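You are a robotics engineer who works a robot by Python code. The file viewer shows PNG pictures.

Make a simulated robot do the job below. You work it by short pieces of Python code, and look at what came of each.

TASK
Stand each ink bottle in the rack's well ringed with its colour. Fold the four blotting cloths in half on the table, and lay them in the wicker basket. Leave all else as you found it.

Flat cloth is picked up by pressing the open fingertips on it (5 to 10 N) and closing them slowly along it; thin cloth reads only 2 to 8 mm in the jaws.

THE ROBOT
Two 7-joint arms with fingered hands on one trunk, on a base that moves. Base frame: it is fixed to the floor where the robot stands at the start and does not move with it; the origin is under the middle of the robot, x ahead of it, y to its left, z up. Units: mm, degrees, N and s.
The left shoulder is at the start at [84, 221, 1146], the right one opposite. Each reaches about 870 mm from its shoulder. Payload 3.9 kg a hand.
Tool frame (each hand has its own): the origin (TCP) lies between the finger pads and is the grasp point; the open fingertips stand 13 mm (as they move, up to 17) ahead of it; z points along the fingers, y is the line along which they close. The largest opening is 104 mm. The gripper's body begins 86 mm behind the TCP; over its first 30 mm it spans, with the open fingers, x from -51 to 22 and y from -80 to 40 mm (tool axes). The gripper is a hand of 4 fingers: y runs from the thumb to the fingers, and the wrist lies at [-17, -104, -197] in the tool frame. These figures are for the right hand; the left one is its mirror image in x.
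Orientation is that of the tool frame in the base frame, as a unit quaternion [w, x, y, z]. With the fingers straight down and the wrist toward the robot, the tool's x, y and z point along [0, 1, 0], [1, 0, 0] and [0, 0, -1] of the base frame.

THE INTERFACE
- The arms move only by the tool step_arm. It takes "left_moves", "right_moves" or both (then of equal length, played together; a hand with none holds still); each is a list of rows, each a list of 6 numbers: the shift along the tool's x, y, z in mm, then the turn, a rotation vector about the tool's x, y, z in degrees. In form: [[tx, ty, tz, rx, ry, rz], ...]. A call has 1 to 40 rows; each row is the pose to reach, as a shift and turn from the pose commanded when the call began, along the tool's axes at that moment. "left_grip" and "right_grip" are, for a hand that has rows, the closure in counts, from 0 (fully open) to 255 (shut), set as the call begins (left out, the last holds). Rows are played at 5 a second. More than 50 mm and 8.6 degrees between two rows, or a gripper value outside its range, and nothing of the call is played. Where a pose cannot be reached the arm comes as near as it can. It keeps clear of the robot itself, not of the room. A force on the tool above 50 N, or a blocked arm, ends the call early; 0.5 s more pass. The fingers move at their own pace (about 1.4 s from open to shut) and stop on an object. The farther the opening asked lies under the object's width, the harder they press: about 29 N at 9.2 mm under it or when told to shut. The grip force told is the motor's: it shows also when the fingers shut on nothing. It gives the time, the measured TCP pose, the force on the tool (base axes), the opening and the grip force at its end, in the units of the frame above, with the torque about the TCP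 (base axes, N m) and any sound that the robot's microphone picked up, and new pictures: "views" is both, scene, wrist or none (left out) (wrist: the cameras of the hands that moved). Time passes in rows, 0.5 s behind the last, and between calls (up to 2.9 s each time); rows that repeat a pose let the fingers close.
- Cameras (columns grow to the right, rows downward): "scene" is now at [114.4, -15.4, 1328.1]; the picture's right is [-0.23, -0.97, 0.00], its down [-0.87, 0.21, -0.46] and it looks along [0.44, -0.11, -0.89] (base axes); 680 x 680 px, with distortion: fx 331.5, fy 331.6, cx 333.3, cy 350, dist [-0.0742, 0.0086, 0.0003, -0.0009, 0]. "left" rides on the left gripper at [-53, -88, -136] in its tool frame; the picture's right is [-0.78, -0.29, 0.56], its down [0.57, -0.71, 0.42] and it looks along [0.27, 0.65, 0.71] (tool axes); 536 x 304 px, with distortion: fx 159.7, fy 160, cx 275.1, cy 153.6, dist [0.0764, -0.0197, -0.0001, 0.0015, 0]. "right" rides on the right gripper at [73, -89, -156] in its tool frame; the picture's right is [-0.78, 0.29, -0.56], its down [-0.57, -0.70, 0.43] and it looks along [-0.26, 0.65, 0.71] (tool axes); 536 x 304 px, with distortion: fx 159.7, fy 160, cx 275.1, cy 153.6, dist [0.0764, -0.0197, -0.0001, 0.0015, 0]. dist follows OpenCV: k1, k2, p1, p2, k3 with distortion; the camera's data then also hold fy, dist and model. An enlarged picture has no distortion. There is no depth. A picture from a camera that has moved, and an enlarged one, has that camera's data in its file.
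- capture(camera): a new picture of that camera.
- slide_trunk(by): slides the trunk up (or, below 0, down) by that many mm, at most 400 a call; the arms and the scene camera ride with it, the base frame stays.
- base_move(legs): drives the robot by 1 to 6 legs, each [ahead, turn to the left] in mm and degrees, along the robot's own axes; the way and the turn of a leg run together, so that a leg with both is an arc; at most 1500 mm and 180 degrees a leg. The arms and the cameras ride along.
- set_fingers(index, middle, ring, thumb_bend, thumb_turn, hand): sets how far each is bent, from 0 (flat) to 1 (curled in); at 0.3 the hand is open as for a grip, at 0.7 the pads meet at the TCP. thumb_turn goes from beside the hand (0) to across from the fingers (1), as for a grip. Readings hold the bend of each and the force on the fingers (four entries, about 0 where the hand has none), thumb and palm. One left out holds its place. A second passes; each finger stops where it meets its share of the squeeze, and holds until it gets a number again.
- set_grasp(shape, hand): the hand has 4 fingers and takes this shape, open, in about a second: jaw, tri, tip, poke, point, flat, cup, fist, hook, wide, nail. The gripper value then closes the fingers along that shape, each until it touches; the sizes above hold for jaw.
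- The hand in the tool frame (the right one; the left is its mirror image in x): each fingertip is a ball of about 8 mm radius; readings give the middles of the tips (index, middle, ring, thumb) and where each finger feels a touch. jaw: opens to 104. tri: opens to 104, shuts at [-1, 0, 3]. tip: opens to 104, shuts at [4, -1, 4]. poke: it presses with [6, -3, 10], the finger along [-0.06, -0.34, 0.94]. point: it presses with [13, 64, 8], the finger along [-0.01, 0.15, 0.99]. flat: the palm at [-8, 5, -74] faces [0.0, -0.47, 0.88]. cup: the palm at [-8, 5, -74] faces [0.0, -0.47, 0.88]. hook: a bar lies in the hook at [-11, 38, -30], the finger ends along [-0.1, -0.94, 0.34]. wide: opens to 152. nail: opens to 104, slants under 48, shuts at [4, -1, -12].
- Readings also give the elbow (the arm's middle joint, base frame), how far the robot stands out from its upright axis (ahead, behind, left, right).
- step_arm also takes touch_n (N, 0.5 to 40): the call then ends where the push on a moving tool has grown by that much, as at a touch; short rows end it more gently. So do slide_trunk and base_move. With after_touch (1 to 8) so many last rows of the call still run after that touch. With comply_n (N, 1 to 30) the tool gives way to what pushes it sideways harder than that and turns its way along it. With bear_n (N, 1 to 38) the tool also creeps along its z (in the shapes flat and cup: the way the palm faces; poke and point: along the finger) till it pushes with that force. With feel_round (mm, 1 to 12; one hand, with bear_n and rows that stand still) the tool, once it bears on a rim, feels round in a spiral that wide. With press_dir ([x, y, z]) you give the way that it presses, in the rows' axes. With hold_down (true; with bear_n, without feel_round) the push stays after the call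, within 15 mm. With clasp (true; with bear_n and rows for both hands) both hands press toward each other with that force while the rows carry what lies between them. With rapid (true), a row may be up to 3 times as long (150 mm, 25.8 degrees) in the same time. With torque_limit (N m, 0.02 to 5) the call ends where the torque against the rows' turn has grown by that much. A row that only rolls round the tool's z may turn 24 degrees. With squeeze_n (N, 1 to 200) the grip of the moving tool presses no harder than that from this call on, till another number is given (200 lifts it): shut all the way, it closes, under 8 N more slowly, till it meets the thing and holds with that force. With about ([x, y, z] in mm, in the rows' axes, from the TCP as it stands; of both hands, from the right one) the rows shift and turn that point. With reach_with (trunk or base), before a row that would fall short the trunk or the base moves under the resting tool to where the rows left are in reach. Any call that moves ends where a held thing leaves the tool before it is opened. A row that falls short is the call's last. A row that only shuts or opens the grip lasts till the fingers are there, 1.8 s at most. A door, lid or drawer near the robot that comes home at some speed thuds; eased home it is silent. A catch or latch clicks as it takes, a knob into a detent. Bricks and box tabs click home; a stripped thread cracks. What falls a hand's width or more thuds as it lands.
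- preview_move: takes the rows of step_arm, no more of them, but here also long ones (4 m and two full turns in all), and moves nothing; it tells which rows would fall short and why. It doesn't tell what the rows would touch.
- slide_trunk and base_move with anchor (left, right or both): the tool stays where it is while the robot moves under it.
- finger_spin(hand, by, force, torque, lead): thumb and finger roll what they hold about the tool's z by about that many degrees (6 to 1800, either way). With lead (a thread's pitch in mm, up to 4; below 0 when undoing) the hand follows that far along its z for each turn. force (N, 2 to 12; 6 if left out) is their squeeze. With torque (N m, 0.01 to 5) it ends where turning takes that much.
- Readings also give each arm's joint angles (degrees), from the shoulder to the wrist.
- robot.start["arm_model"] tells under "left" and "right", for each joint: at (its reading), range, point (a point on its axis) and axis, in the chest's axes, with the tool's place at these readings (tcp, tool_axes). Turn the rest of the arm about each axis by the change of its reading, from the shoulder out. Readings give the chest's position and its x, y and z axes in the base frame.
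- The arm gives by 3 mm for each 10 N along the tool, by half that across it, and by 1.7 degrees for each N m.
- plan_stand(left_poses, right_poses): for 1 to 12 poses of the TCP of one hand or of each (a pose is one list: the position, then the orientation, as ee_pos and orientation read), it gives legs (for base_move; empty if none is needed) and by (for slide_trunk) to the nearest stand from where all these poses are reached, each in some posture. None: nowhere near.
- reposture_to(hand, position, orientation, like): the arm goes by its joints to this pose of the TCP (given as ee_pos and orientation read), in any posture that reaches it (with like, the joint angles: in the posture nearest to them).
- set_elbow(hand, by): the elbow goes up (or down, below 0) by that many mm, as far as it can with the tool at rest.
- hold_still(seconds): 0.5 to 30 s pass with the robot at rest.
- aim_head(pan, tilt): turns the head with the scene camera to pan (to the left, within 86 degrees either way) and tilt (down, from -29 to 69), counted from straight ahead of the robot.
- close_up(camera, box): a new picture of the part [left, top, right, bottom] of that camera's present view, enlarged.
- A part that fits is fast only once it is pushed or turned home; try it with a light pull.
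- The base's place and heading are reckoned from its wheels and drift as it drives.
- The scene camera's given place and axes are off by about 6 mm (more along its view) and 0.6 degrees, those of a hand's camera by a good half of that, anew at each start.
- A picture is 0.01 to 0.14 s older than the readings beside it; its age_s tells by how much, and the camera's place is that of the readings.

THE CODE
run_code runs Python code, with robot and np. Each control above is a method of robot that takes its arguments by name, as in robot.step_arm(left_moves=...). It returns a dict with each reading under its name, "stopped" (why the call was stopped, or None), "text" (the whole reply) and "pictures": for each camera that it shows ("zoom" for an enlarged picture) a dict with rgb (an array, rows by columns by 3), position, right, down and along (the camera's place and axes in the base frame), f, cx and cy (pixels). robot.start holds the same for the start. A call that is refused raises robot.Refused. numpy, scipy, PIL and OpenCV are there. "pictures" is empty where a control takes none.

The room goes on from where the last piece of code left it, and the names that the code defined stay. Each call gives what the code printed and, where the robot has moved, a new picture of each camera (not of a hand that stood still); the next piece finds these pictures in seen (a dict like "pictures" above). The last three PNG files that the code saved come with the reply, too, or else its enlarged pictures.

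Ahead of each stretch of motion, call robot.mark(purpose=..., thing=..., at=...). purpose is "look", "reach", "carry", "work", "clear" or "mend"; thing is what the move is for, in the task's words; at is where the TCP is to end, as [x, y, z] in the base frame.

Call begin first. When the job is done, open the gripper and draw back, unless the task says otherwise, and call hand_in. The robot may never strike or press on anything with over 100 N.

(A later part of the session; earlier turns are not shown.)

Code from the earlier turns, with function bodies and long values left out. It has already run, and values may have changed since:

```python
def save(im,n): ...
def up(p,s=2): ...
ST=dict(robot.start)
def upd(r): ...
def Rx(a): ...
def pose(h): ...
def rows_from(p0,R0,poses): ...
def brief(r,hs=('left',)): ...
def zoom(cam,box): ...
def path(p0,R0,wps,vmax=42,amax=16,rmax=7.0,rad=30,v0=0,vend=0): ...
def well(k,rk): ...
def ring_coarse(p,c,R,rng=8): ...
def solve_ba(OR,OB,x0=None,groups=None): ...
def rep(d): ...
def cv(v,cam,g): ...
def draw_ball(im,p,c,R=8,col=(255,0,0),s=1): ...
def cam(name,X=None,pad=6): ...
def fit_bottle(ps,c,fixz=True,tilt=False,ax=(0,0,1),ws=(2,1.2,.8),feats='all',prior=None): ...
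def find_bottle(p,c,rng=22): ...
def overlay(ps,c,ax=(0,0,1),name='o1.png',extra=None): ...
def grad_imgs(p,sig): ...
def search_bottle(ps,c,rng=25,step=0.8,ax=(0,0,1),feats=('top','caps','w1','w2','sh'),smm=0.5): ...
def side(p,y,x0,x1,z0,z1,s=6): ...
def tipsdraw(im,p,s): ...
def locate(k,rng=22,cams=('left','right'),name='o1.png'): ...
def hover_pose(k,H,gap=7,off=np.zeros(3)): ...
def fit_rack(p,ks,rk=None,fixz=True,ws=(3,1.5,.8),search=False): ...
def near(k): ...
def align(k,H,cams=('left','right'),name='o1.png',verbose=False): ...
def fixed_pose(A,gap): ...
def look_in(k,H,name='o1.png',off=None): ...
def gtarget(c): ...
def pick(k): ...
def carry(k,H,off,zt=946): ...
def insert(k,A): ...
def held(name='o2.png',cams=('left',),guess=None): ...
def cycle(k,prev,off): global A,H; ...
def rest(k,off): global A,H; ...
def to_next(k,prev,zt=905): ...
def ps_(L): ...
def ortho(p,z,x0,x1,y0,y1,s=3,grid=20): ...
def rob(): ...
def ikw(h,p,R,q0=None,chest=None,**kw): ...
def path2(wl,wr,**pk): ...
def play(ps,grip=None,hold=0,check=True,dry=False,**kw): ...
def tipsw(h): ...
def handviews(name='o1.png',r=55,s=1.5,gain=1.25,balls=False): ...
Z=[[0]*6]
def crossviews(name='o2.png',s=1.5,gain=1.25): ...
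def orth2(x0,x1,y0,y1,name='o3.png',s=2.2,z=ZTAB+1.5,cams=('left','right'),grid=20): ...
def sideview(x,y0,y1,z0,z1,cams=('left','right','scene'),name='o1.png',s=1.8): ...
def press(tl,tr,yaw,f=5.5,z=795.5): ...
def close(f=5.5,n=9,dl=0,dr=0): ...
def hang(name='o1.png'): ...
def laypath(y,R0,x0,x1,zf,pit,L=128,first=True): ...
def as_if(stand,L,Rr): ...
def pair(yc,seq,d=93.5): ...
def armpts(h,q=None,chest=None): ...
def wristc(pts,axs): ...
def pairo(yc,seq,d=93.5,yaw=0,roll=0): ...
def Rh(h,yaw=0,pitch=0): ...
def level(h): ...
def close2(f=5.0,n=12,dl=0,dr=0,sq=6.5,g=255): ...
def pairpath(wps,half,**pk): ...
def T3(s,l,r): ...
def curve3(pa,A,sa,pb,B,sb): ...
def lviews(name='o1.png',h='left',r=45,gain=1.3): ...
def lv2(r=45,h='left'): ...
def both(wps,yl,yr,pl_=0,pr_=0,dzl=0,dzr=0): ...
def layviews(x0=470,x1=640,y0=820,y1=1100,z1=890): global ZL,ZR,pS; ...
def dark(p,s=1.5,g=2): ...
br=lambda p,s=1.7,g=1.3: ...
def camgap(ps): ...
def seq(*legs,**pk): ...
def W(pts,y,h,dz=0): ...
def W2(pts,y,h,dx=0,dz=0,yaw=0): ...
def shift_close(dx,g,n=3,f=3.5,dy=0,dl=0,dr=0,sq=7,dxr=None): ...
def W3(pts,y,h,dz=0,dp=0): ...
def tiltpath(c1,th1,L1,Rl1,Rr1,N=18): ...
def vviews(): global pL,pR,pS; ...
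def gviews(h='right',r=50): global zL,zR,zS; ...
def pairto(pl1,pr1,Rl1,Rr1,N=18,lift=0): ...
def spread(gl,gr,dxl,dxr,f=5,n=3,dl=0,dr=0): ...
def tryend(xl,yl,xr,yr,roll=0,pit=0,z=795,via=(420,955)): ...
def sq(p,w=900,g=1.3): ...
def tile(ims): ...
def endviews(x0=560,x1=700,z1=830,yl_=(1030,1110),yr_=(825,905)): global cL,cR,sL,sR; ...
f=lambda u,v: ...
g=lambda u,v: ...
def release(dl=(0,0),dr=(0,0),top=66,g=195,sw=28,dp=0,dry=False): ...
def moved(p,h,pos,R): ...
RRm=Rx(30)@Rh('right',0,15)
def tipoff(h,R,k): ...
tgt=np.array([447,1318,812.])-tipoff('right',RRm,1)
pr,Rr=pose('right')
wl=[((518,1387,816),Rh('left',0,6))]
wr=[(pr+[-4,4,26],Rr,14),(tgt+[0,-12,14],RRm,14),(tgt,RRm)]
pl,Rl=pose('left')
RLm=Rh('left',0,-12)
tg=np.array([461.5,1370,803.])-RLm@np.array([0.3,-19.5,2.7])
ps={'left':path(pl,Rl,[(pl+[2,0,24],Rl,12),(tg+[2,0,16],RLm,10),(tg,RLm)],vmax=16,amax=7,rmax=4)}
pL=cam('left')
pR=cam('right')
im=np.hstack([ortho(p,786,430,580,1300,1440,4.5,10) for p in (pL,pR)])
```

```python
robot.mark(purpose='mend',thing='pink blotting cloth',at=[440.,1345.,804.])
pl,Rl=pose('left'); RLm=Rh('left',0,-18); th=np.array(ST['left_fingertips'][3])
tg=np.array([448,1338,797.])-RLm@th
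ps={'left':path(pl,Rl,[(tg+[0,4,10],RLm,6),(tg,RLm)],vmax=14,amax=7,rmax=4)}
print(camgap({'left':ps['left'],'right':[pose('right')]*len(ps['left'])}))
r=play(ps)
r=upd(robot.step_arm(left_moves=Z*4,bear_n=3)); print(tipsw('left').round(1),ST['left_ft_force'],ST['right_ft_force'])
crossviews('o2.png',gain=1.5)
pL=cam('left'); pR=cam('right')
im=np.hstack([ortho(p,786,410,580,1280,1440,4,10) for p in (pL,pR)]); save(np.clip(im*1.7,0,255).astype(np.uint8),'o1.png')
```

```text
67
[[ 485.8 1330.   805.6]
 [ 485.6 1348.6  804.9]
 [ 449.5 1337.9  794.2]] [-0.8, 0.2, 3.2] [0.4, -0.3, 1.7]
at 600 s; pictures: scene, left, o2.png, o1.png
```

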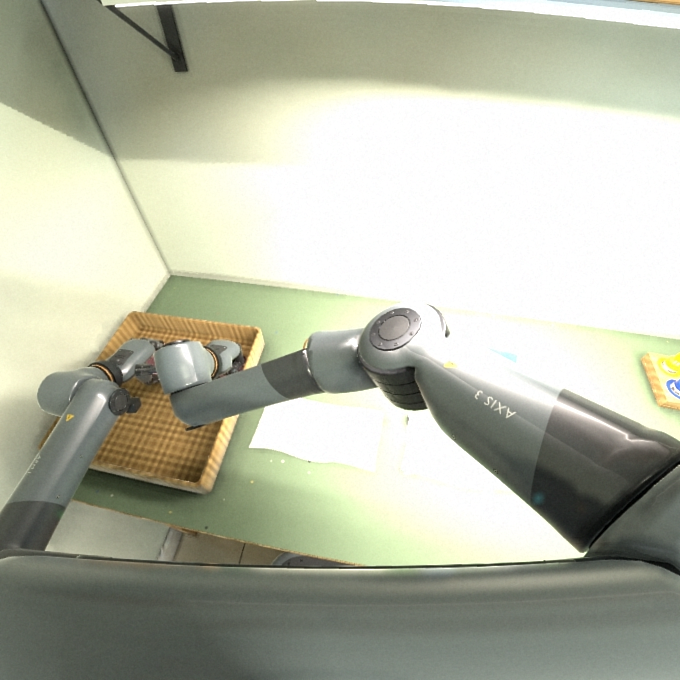

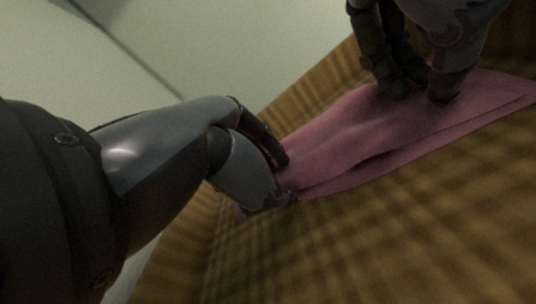

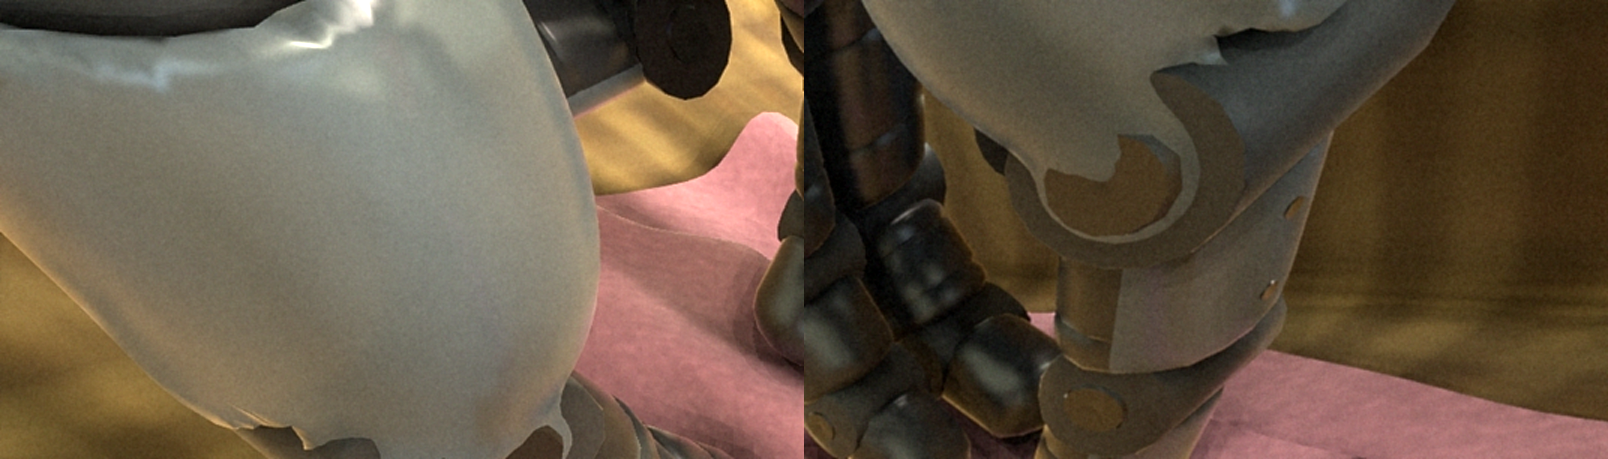

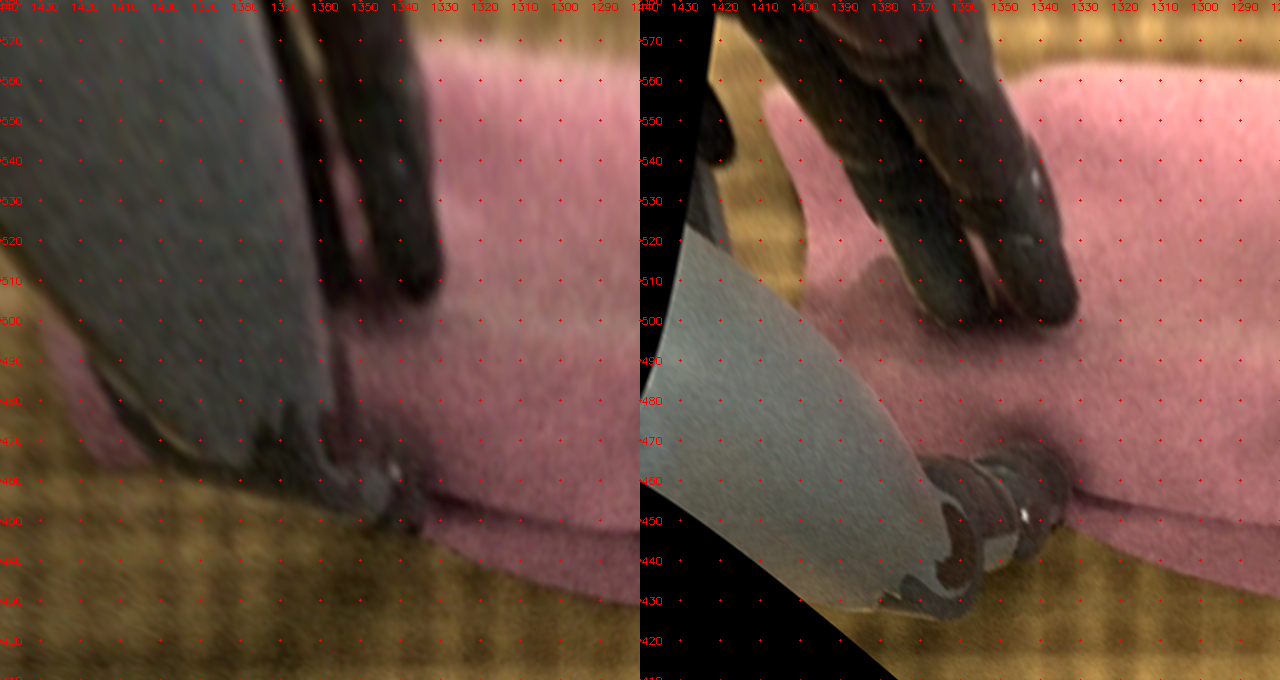

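```python
pl,Rl=pose('left')
r=upd(robot.step_arm(left_moves=rows_from(pl,Rl,[(pl+[-x,0,0],Rl) for x in (2,7,13,19,25,30,32)]),bear_n=3))
print(tipsw('left').round(1),ST['left_ft_force'],ST['right_ft_force'])
pL=cam('left'); pR=cam('right')
im=np.hstack([ortho(p,786,380,590,1140,1440,2.4,20) for p in (pL,pR)]); save(np.clip(im*1.7,0,255).astype(np.uint8),'o1.png')
save(np.clip(up(zoom('right',[0,0,320,260]),2.2)*1.5,0,255).astype(np.uint8),'o2.png')
```

```text
[[ 457.2 1328.7  805.2]
 [ 457.  1347.3  804.5]
 [ 419.8 1335.2  796.1]] [2.5, -0.2, 7.3] [0.3, 0.0, 1.4]
at 601 s; pictures: scene, left, o1.png, o2.png
```

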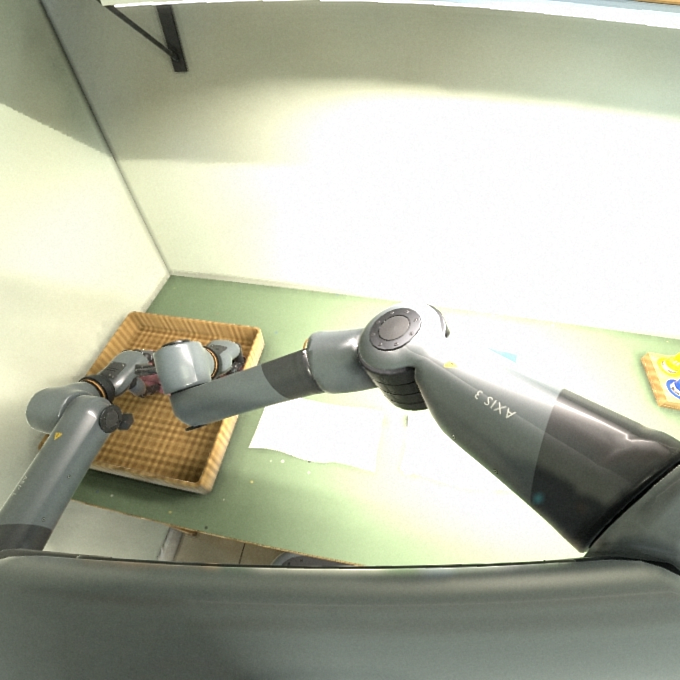

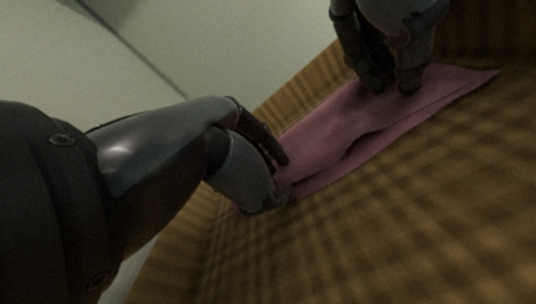

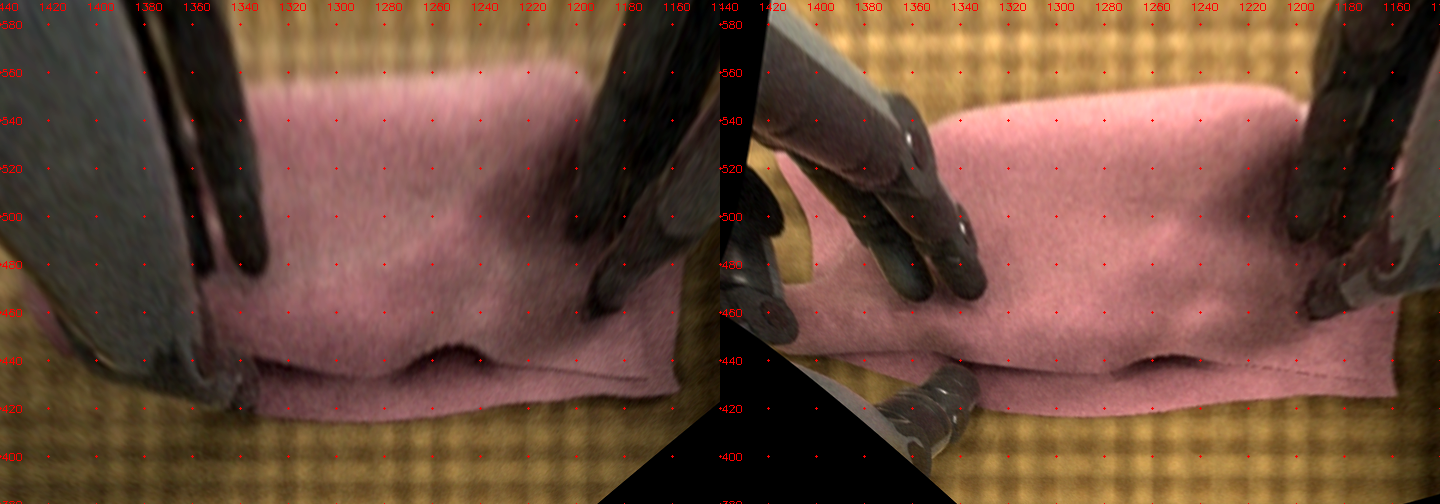

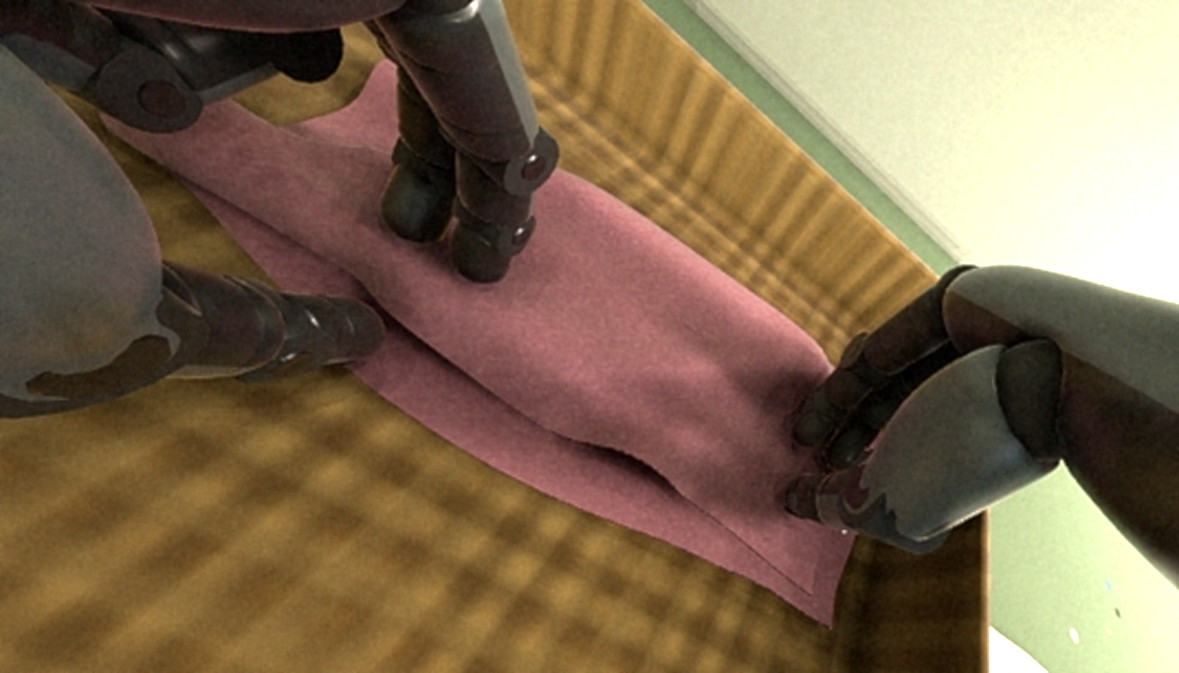

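```python
robot.mark(purpose='mend',thing='pink blotting cloth',at=[482.,1390.,798.])
pl,Rl=pose('left'); R0=Rh('left',0,0)
ps={'left':path(pl,Rl,[(pl+[2,2,34],Rl,18),((476,1390,832),R0,18),((482,1390,801),R0)],vmax=20,amax=8,rmax=5)}
r=play(ps,grip=185)
r=upd(robot.step_arm(left_moves=Z*4,bear_n=5)); print(tipsw('left').round(1),ST['left_ft_force'],ST['right_ft_force'])
pL=cam('left'); pR=cam('right')
im=np.hstack([ortho(p,786,380,590,1140,1440,2.4,20) for p in (pL,pR)]); save(np.clip(im*1.7,0,255).astype(np.uint8),'o1.png')
robot.mark(purpose='clear',thing='pink blotting cloth',at=[490.,1370.,885.])
pl,Rl=pose('left'); pr,Rr=pose('right')
ps=path2([(pl+[2,0,40],Rl,25),((500,1368,890),Rh('left',0,0))],[(pr+[2,1,40],Rr,25),((500,1185,890),Rh('right',0,0))],vmax=22,amax=8)
r=play(ps); print(ST['stopped'],ST['left_elbow'],ST['right_elbow'])
pL=cam('left'); pR=cam('right')
im=np.hstack([ortho(p,786,380,590,1140,1440,2.4,20) for p in (pL,pR)]); save(np.clip(im*1.4,0,255).astype(np.uint8),'o2.png')
save(np.clip(up(zoom('right',[0,40,300,300]),2.2)*1.3,0,255).astype(np.uint8),'o3.png')
```

```text
[[ 503.  1382.2  794.9]
 [ 501.6 1402.3  794.8]
 [ 456.8 1391.6  795.6]] [-1.4, 0.0, 5.3] [0.8, -0.5, 1.3]
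None [51.0, 1340.0, 1046.9] [384.0, 824.0, 1180.0]
at 607 s; pictures: scene, right, left, o1.png, o2.png, o3.png
```

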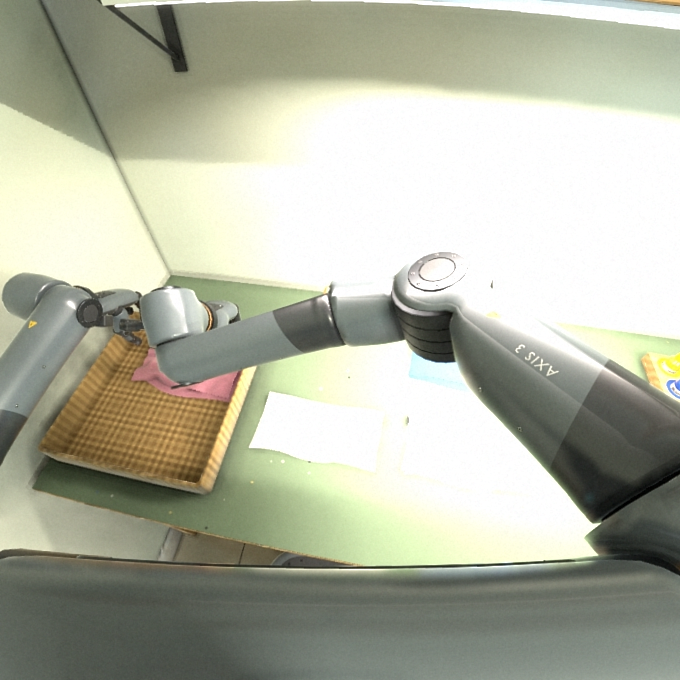

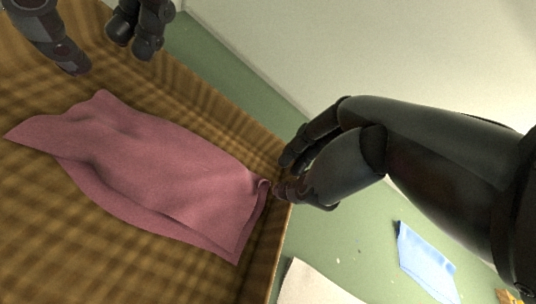

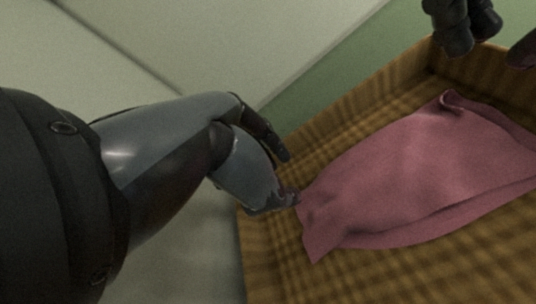

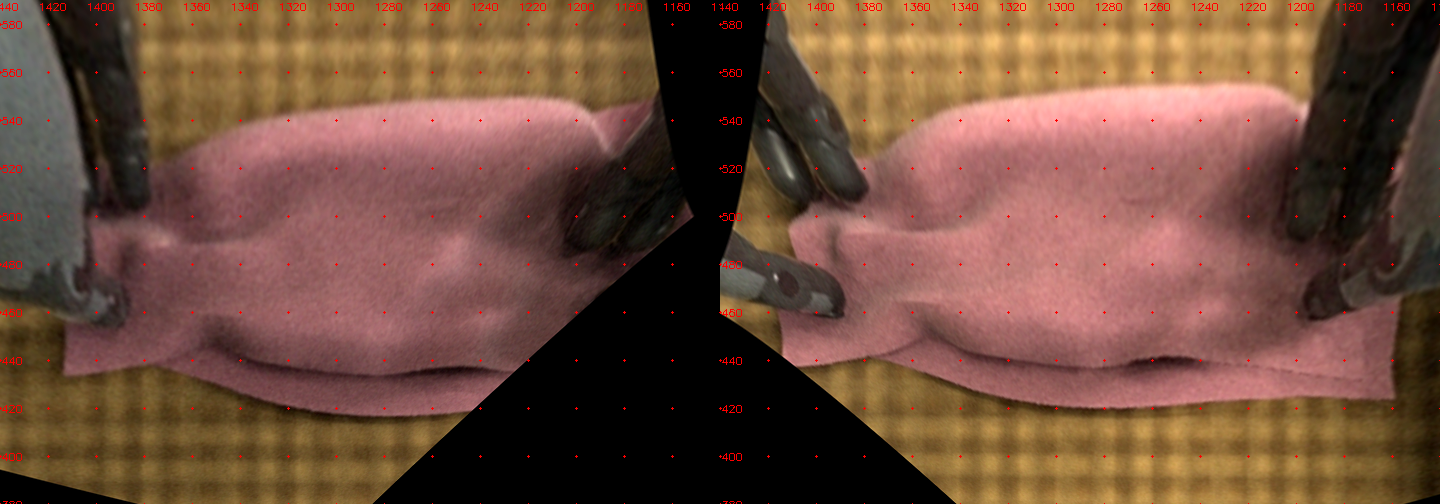

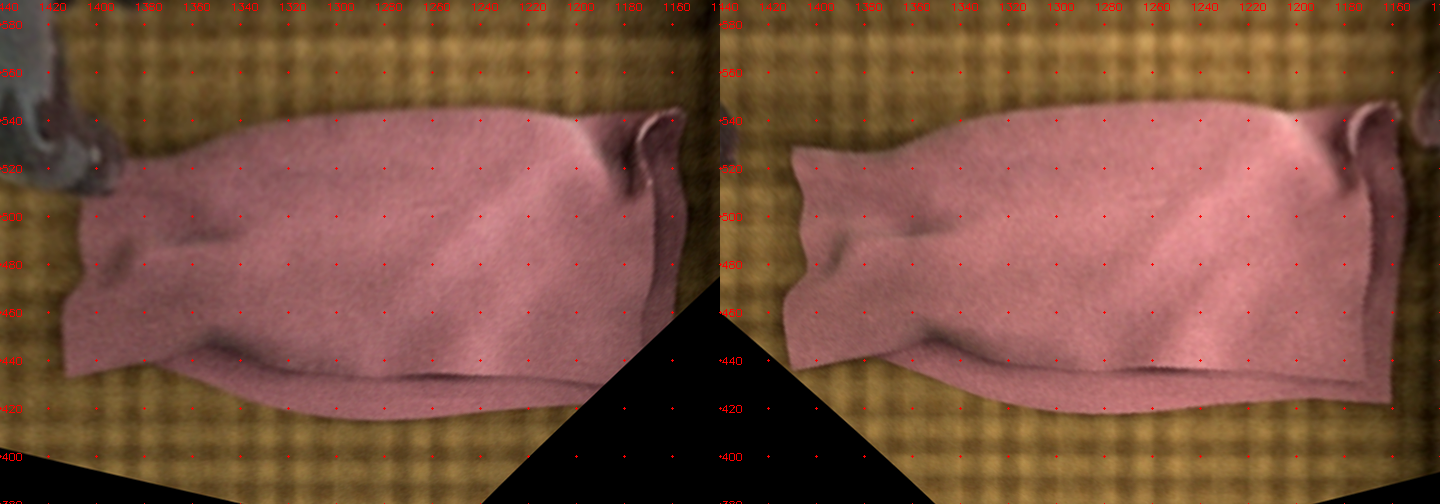

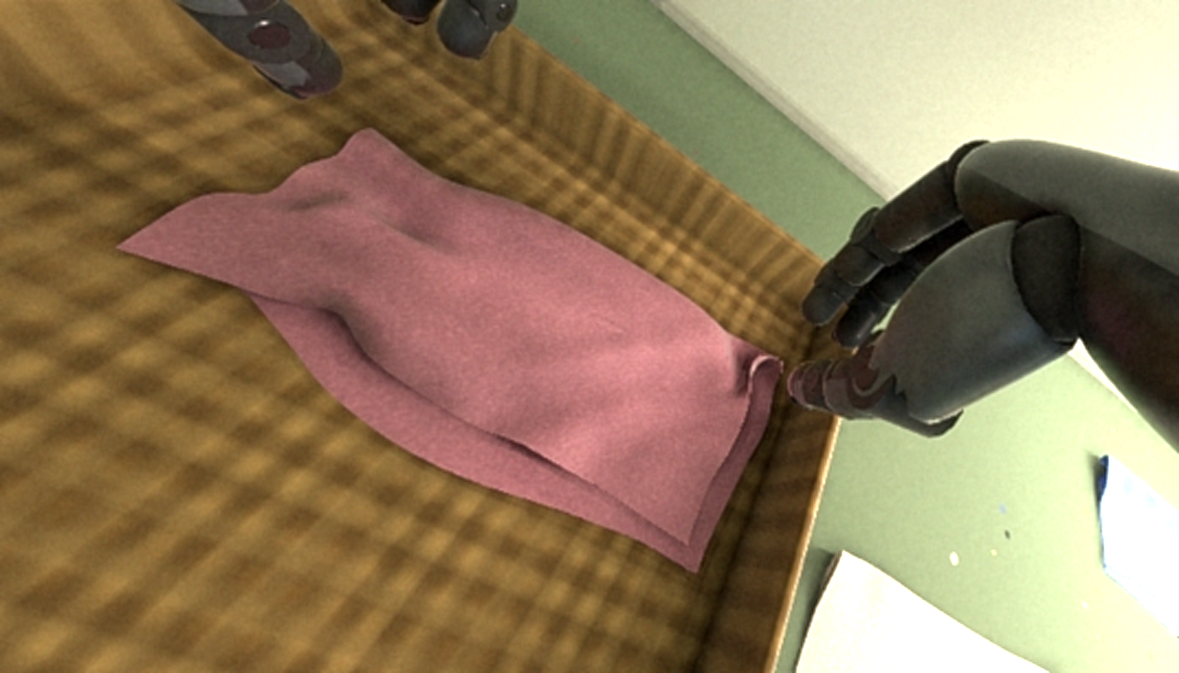

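```python
robot.mark(purpose='reach',thing='cream blotting cloth',at=[452.,1060.,835.])
wl=[((462,1095,888),Rh('left',0,0),40),((452,1060,838),Rh('left',0,0))]
wr=[((462,914,888),Rh('right',0,0),40),((452,881,838),Rh('right',0,0))]
ps=path2(wl,wr,vmax=36,amax=10); print(len(ps['left']),camgap(ps)); print([p[0].round().tolist() for p in ps['left']])
r=play(ps,grip=160,squeeze_n=20); brief(r,('left','right')); print(ST['left_elbow'],ST['right_elbow'])
orth2(310,510,820,1120,'o3.png',s=2.4)
crossviews('o2.png',gain=0.9)
```

```text
13 64
[[499.0, 1363.0, 887.0], [497.0, 1348.0, 887.0], [494.0, 1324.0, 887.0], [489.0, 1291.0, 888.0], [484.0, 1256.0, 888.0], [479.0, 1221.0, 888.0], [475.0, 1187.0, 888.0], [470.0, 1152.0, 888.0], [465.0, 1117.0, 886.0], [459.0, 1088.0, 872.0], [455.0, 1071.0, 854.0], [453.0, 1063.0, 842.0], [452.0, 1060.0, 838.0]]
t=610.1 stopped=None
 left: pos [451.9, 1059.4, 837.4] q [0.006, 0.708, 0.706, -0.007] F [0.2, 0.1, 0.4] M [0.0, 0.08, -0.02] w 38.0 gf 0.0
   tips [[-8.9, 27.0, 4.5], [10.4, 26.9, 4.7], [29.9, -7.6, -54.7], [-0.4, -27.8, 3.2]] ff [0.1, 0.0, 0.1, 0.0, 0.1, 0.0] j [1.0, 32.4, -40.6, 124.6, 1.6, -73.1, 42.6]
 right: pos [451.3, 880.0, 837.0] q [-0.013, 0.706, 0.708, 0.009] F [0.3, -0.4, -0.1] M [0.06, 0.03, 0.03] w 36.7 gf 0.0
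   tips [[9.2, 27.3, 3.7], [-11.3, 27.1, 3.6], [-30.3, -6.7, -54.4], [0.9, -28.1, 2.6]] ff [0.1, 0.1, 0.0, 0.0, 0.0, 0.0] j [72.2, 52.8, -112.9, 130.5, 17.3, -76.9, 127.7]
  left joints allow a turn about the tool's z of: [250.0, -20.0]
  right joints allow a turn about the tool's z of: [70.0, -360.0]
[51.0, 1248.0, 967.1] [399.9, 551.2, 1193.9]
at 610 s; pictures: scene, right, left, o3.png, o2.png
```

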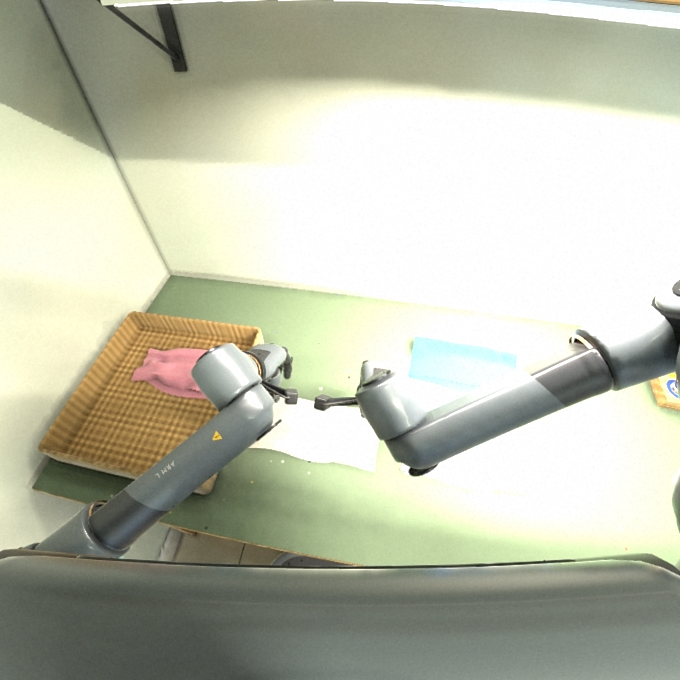

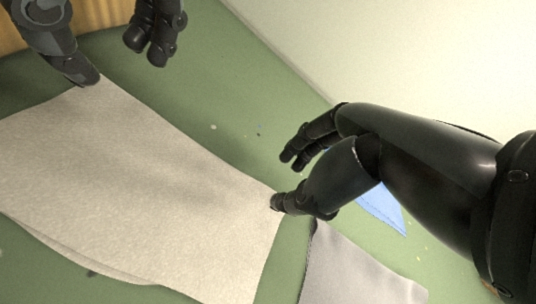

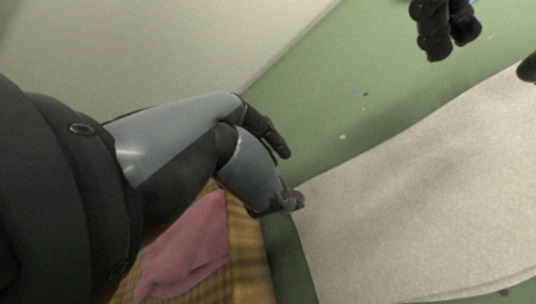

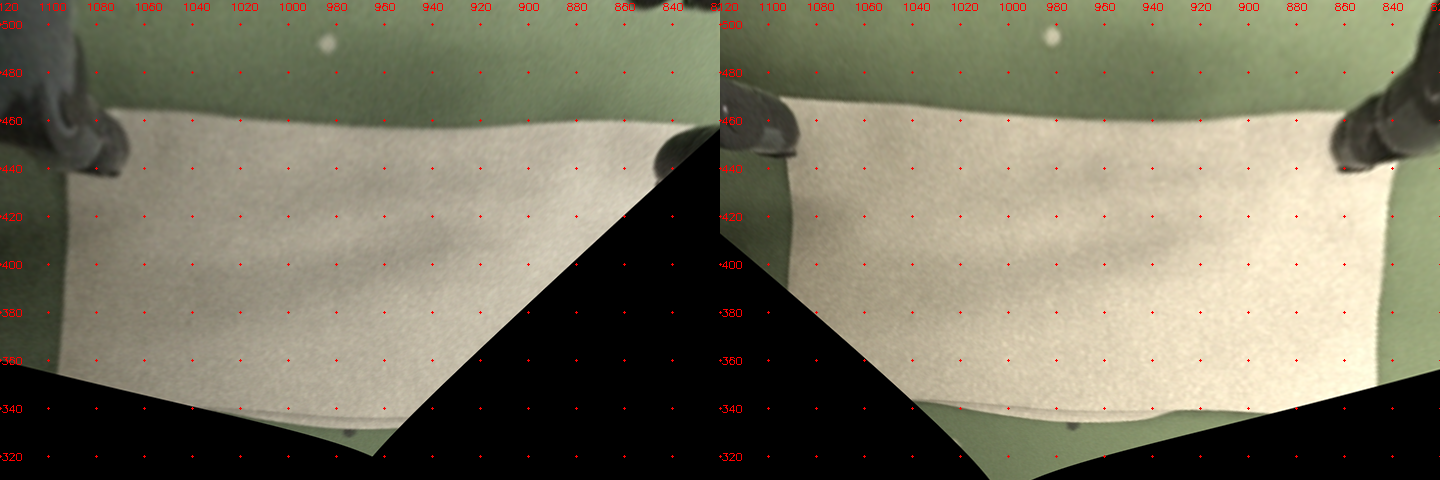

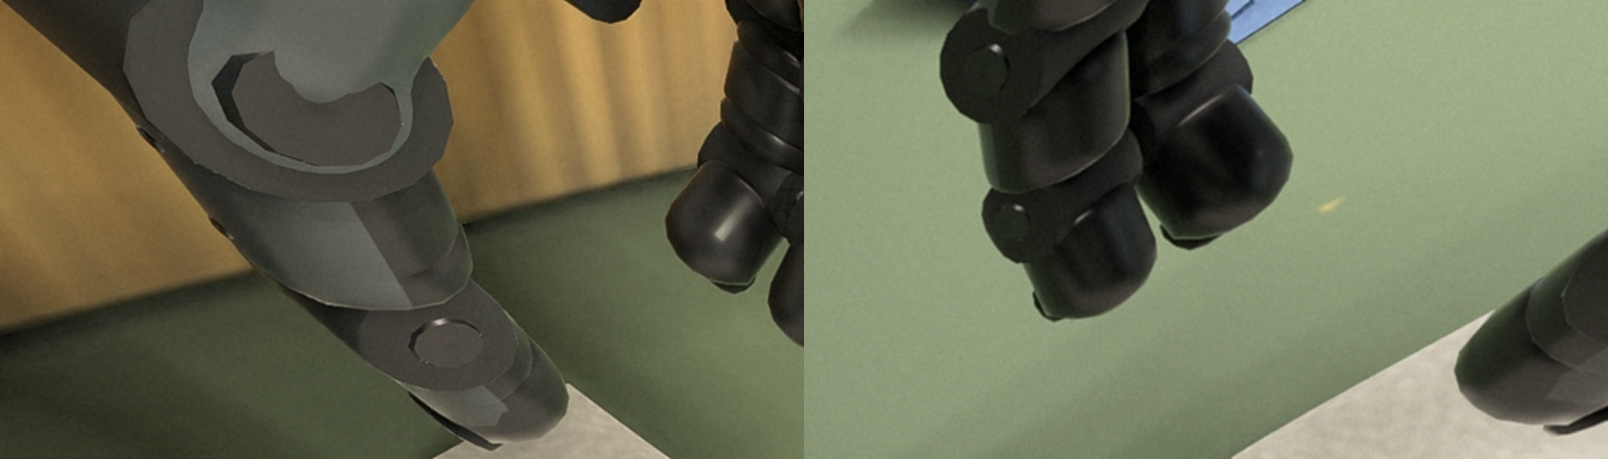

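```python
def tryslot(x0,x1,pit,roll=0,YL=1378,YR=1200,z0=872,z1=808,zc=955,yaw=0):
    RL=Rh('left',yaw,pit); RR=Rx(roll)@Rh('right',yaw,pit)
    a=([((430,1065,zc),Rh('left',0,4),40),((x0+15,YL-30,zc),RL,50),((x0,YL,z0),RL,20),((x1-25,YL,z1+28),RL,15),((x1,YL,z1),RL)],
       [((430,887,zc),Rh('right',0,4),40),((x0+15,YR-30,zc),RR,50),((x0,YR,z0),RR,20),((x1-25,YR,z1+28),RR,15),((x1,YR,z1),RR)])
    t=play(seq(a),dry=True)
    return 'ok' if 'fall short' not in t else ' | '.join(l[:200] for l in t.split('\n') if 'fall short' in l)
for pit in (0,10,20,28):
    for roll in (0,8):
        print(pit,roll,tryslot(300,378,pit,roll))
```

```text
0 0 ok
0 8 ok
10 0 ok
10 8 ok
20 0 ok
20 8 ok
28 0 ok
28 8 ok
at 610 s; pictures: scene
```

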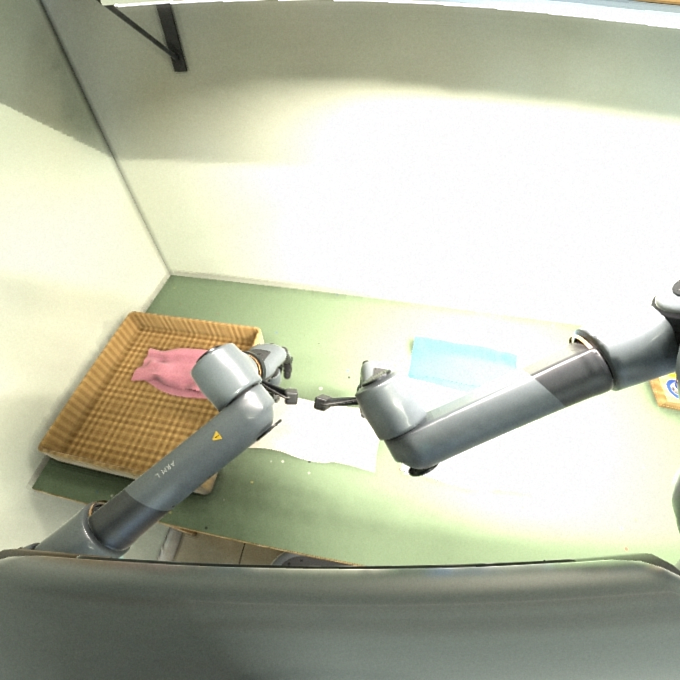

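```python
robot.mark(purpose='reach',thing='cream blotting cloth',at=[451.5,1059.,792.])
ps=path2([((451.5,1059,795),Rh('left',0,0.6))],[((447.5,880,795.5),Rh('right',0,0.9))],vmax=16,amax=7)
r=play(ps,grip=174,squeeze_n=20)
r=upd(robot.step_arm(left_moves=Z*4,right_moves=Z*4,bear_n=4.5))
print(ST['stopped'],level('left'),level('right'),ST['left_ft_force'],ST['right_ft_force']); print(tipsw('left').round(1)); print(tipsw('right').round(1))
crossviews('o2.png',gain=0.9); orth2(310,510,820,1120,'o3.png',s=2.4)
```

```text
None 0.1 7.7 [0.8, 0.5, 4.3] [1.1, -0.9, 4.8]
[[ 475.3 1050.   787.5]
 [ 475.1 1069.4  787.1]
 [ 426.2 1058.6  790.1]]
[[471.  889.8 788.1]
 [471.  869.  788.5]
 [423.  879.5 790.5]]
at 613 s; pictures: scene, right, left, o2.png, o3.png
```

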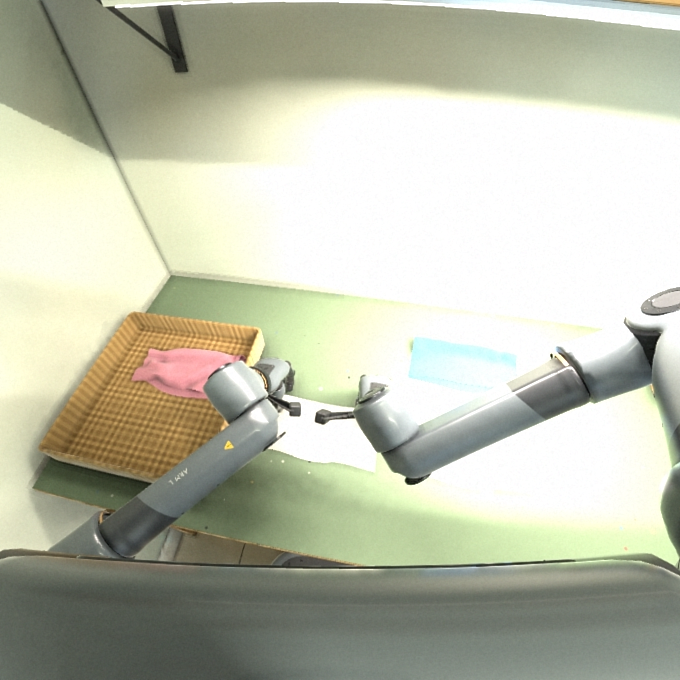

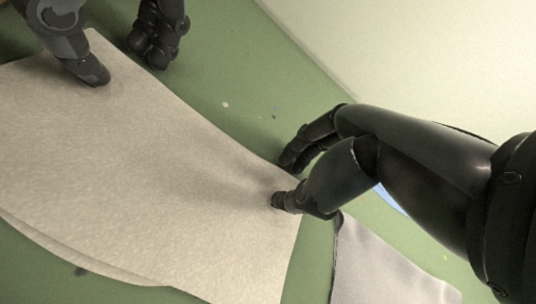

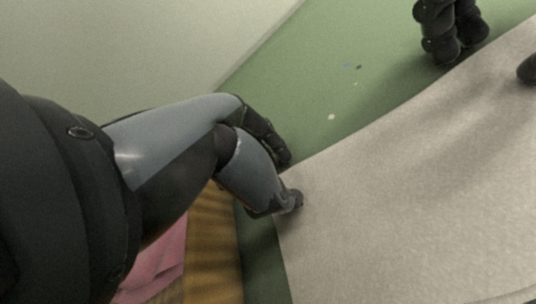

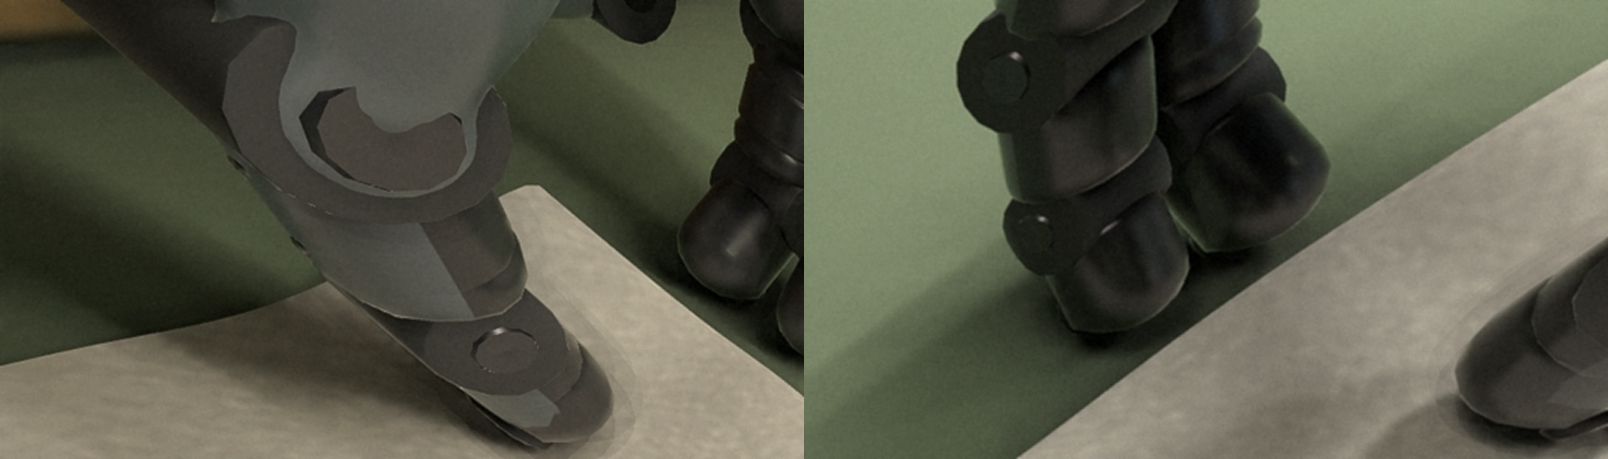

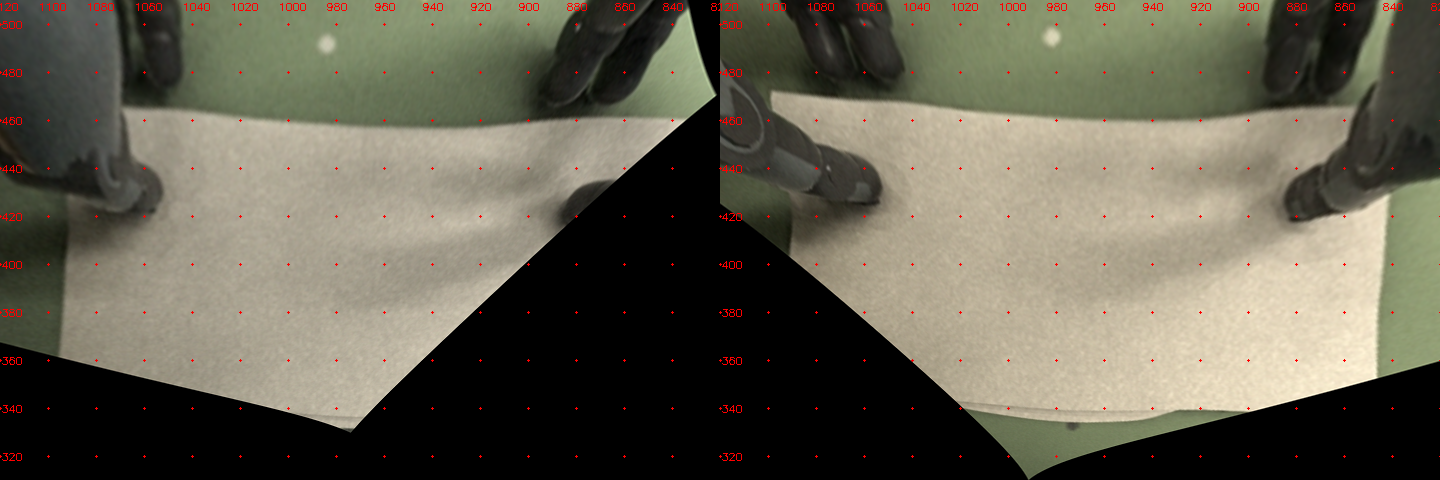

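```python
robot.mark(purpose='reach',thing='cream blotting cloth',at=[434.,1059.,792.])
r=shift_close(-9.5,208,n=4,f=4.0,dl=-0.3,dr=-0.8,sq=6,dxr=-9.5)
print(ST['stopped'],level('left'),level('right'),ST['left_ft_force'],ST['right_ft_force']); print(tipsw('left').round(1)); print(tipsw('right').round(1))
crossviews('o2.png',gain=0.9); orth2(310,510,820,1120,'o3.png',s=2.4)
```

```text
None -34.2 -43.1 [0.6, -0.3, 4.3] [-0.3, -0.2, 2.7]
[[ 455.6 1050.5  786.9]
 [ 455.6 1068.7  787.6]
 [ 426.6 1058.6  790.4]]
[[451.6 887.7 789. ]
 [452.3 868.5 788.2]
 [426.  879.7 790.9]]
at 614 s; pictures: scene, right, left, o2.png, o3.png
```

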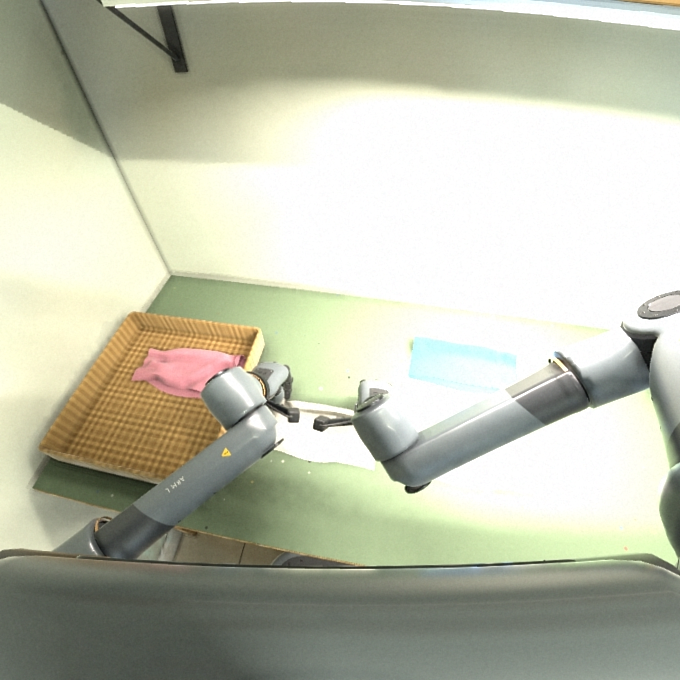

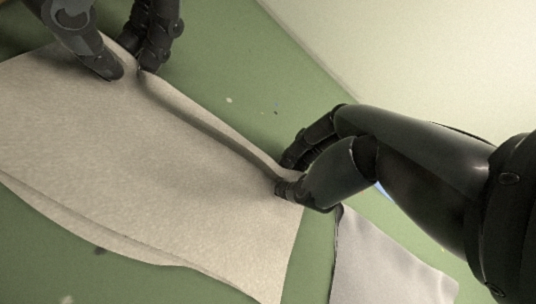

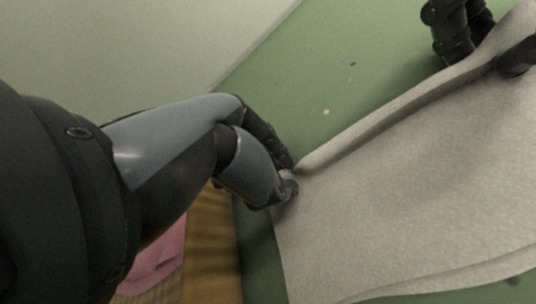

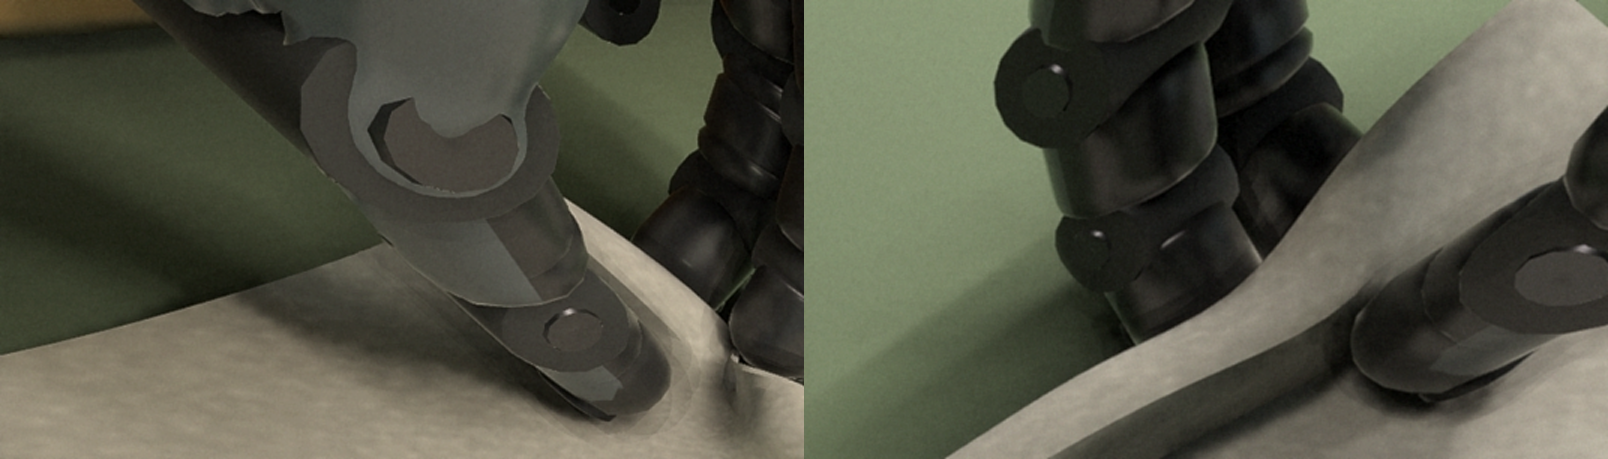

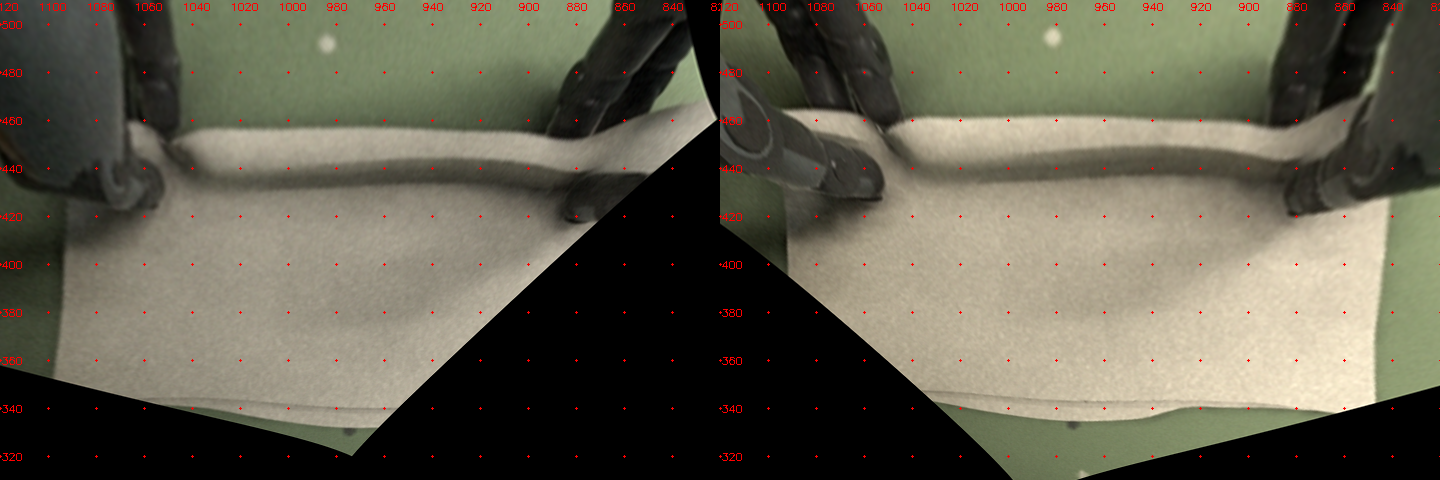

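```python
r=shift_close(-6.5,255,n=5,f=4.0,dl=0.8,dr=0.8,sq=7,dxr=-5.5)
print(level('left'),level('right'),ST['left_grip_width'],ST['right_grip_width'])
r=close2(3.0,2,0,0,20)
print(tipsw('left').round(1)); print(tipsw('right').round(1))
crossviews('o2.png',gain=0.9); orth2(310,510,820,1120,'o3.png',s=2.4)
```

```text
-16.2 -7.0 7.5 11.1
t=616.8 stopped=None
 left: pos [435.1, 1057.9, 792.0] q [0.001, 0.707, 0.707, -0.016] F [1.1, -1.1, 3.8] M [-0.02, 0.05, 0.0] w 4.2 gf 20.2
   tips [[-7.5, 8.3, 3.4], [11.2, 7.7, 2.2], [30.2, -4.9, -64.3], [-0.1, -7.6, 1.1]] ff [0.0, 0.0, 0.0, 0.0, 0.1, 0.1] j [-2.9, 32.2, -42.6, 120.2, -1.7, -66.7, 43.7]
 right: pos [432.7, 880.7, 792.4] q [-0.017, 0.708, 0.706, 0.002] F [1.4, -0.2, 2.5] M [0.1, 0.0, 0.04] w 6.1 gf 20.1
   tips [[7.6, 9.9, 3.4], [-11.1, 8.3, 1.7], [-29.8, -4.0, -64.2], [0.4, -2.8, 0.0]] ff [2.4, 0.0, 0.0, 0.0, 0.0, 0.0] j [67.1, 48.0, -115.3, 125.3, 12.8, -76.7, 130.7]
  left_mean force: [0.91, -0.85, 3.96]
  right_mean force: [1.92, -0.25, 3.22]
  right_touch: [[4.5, 11.0, 12.3], None, None, None]
  left joints allow a turn about the tool's z of: [250.0, -20.0]
  right joints allow a turn about the tool's z of: [60.0, -360.0]
[[ 443.3 1050.3  788.6]
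 [ 442.7 1069.   789.4]
 [ 427.5 1057.8  791.1]]
[[442.5 888.4 789. ]
 [440.9 869.6 790.2]
 [429.9 881.1 792.5]]
at 617 s; pictures: scene, right, left, o2.png, o3.png
```

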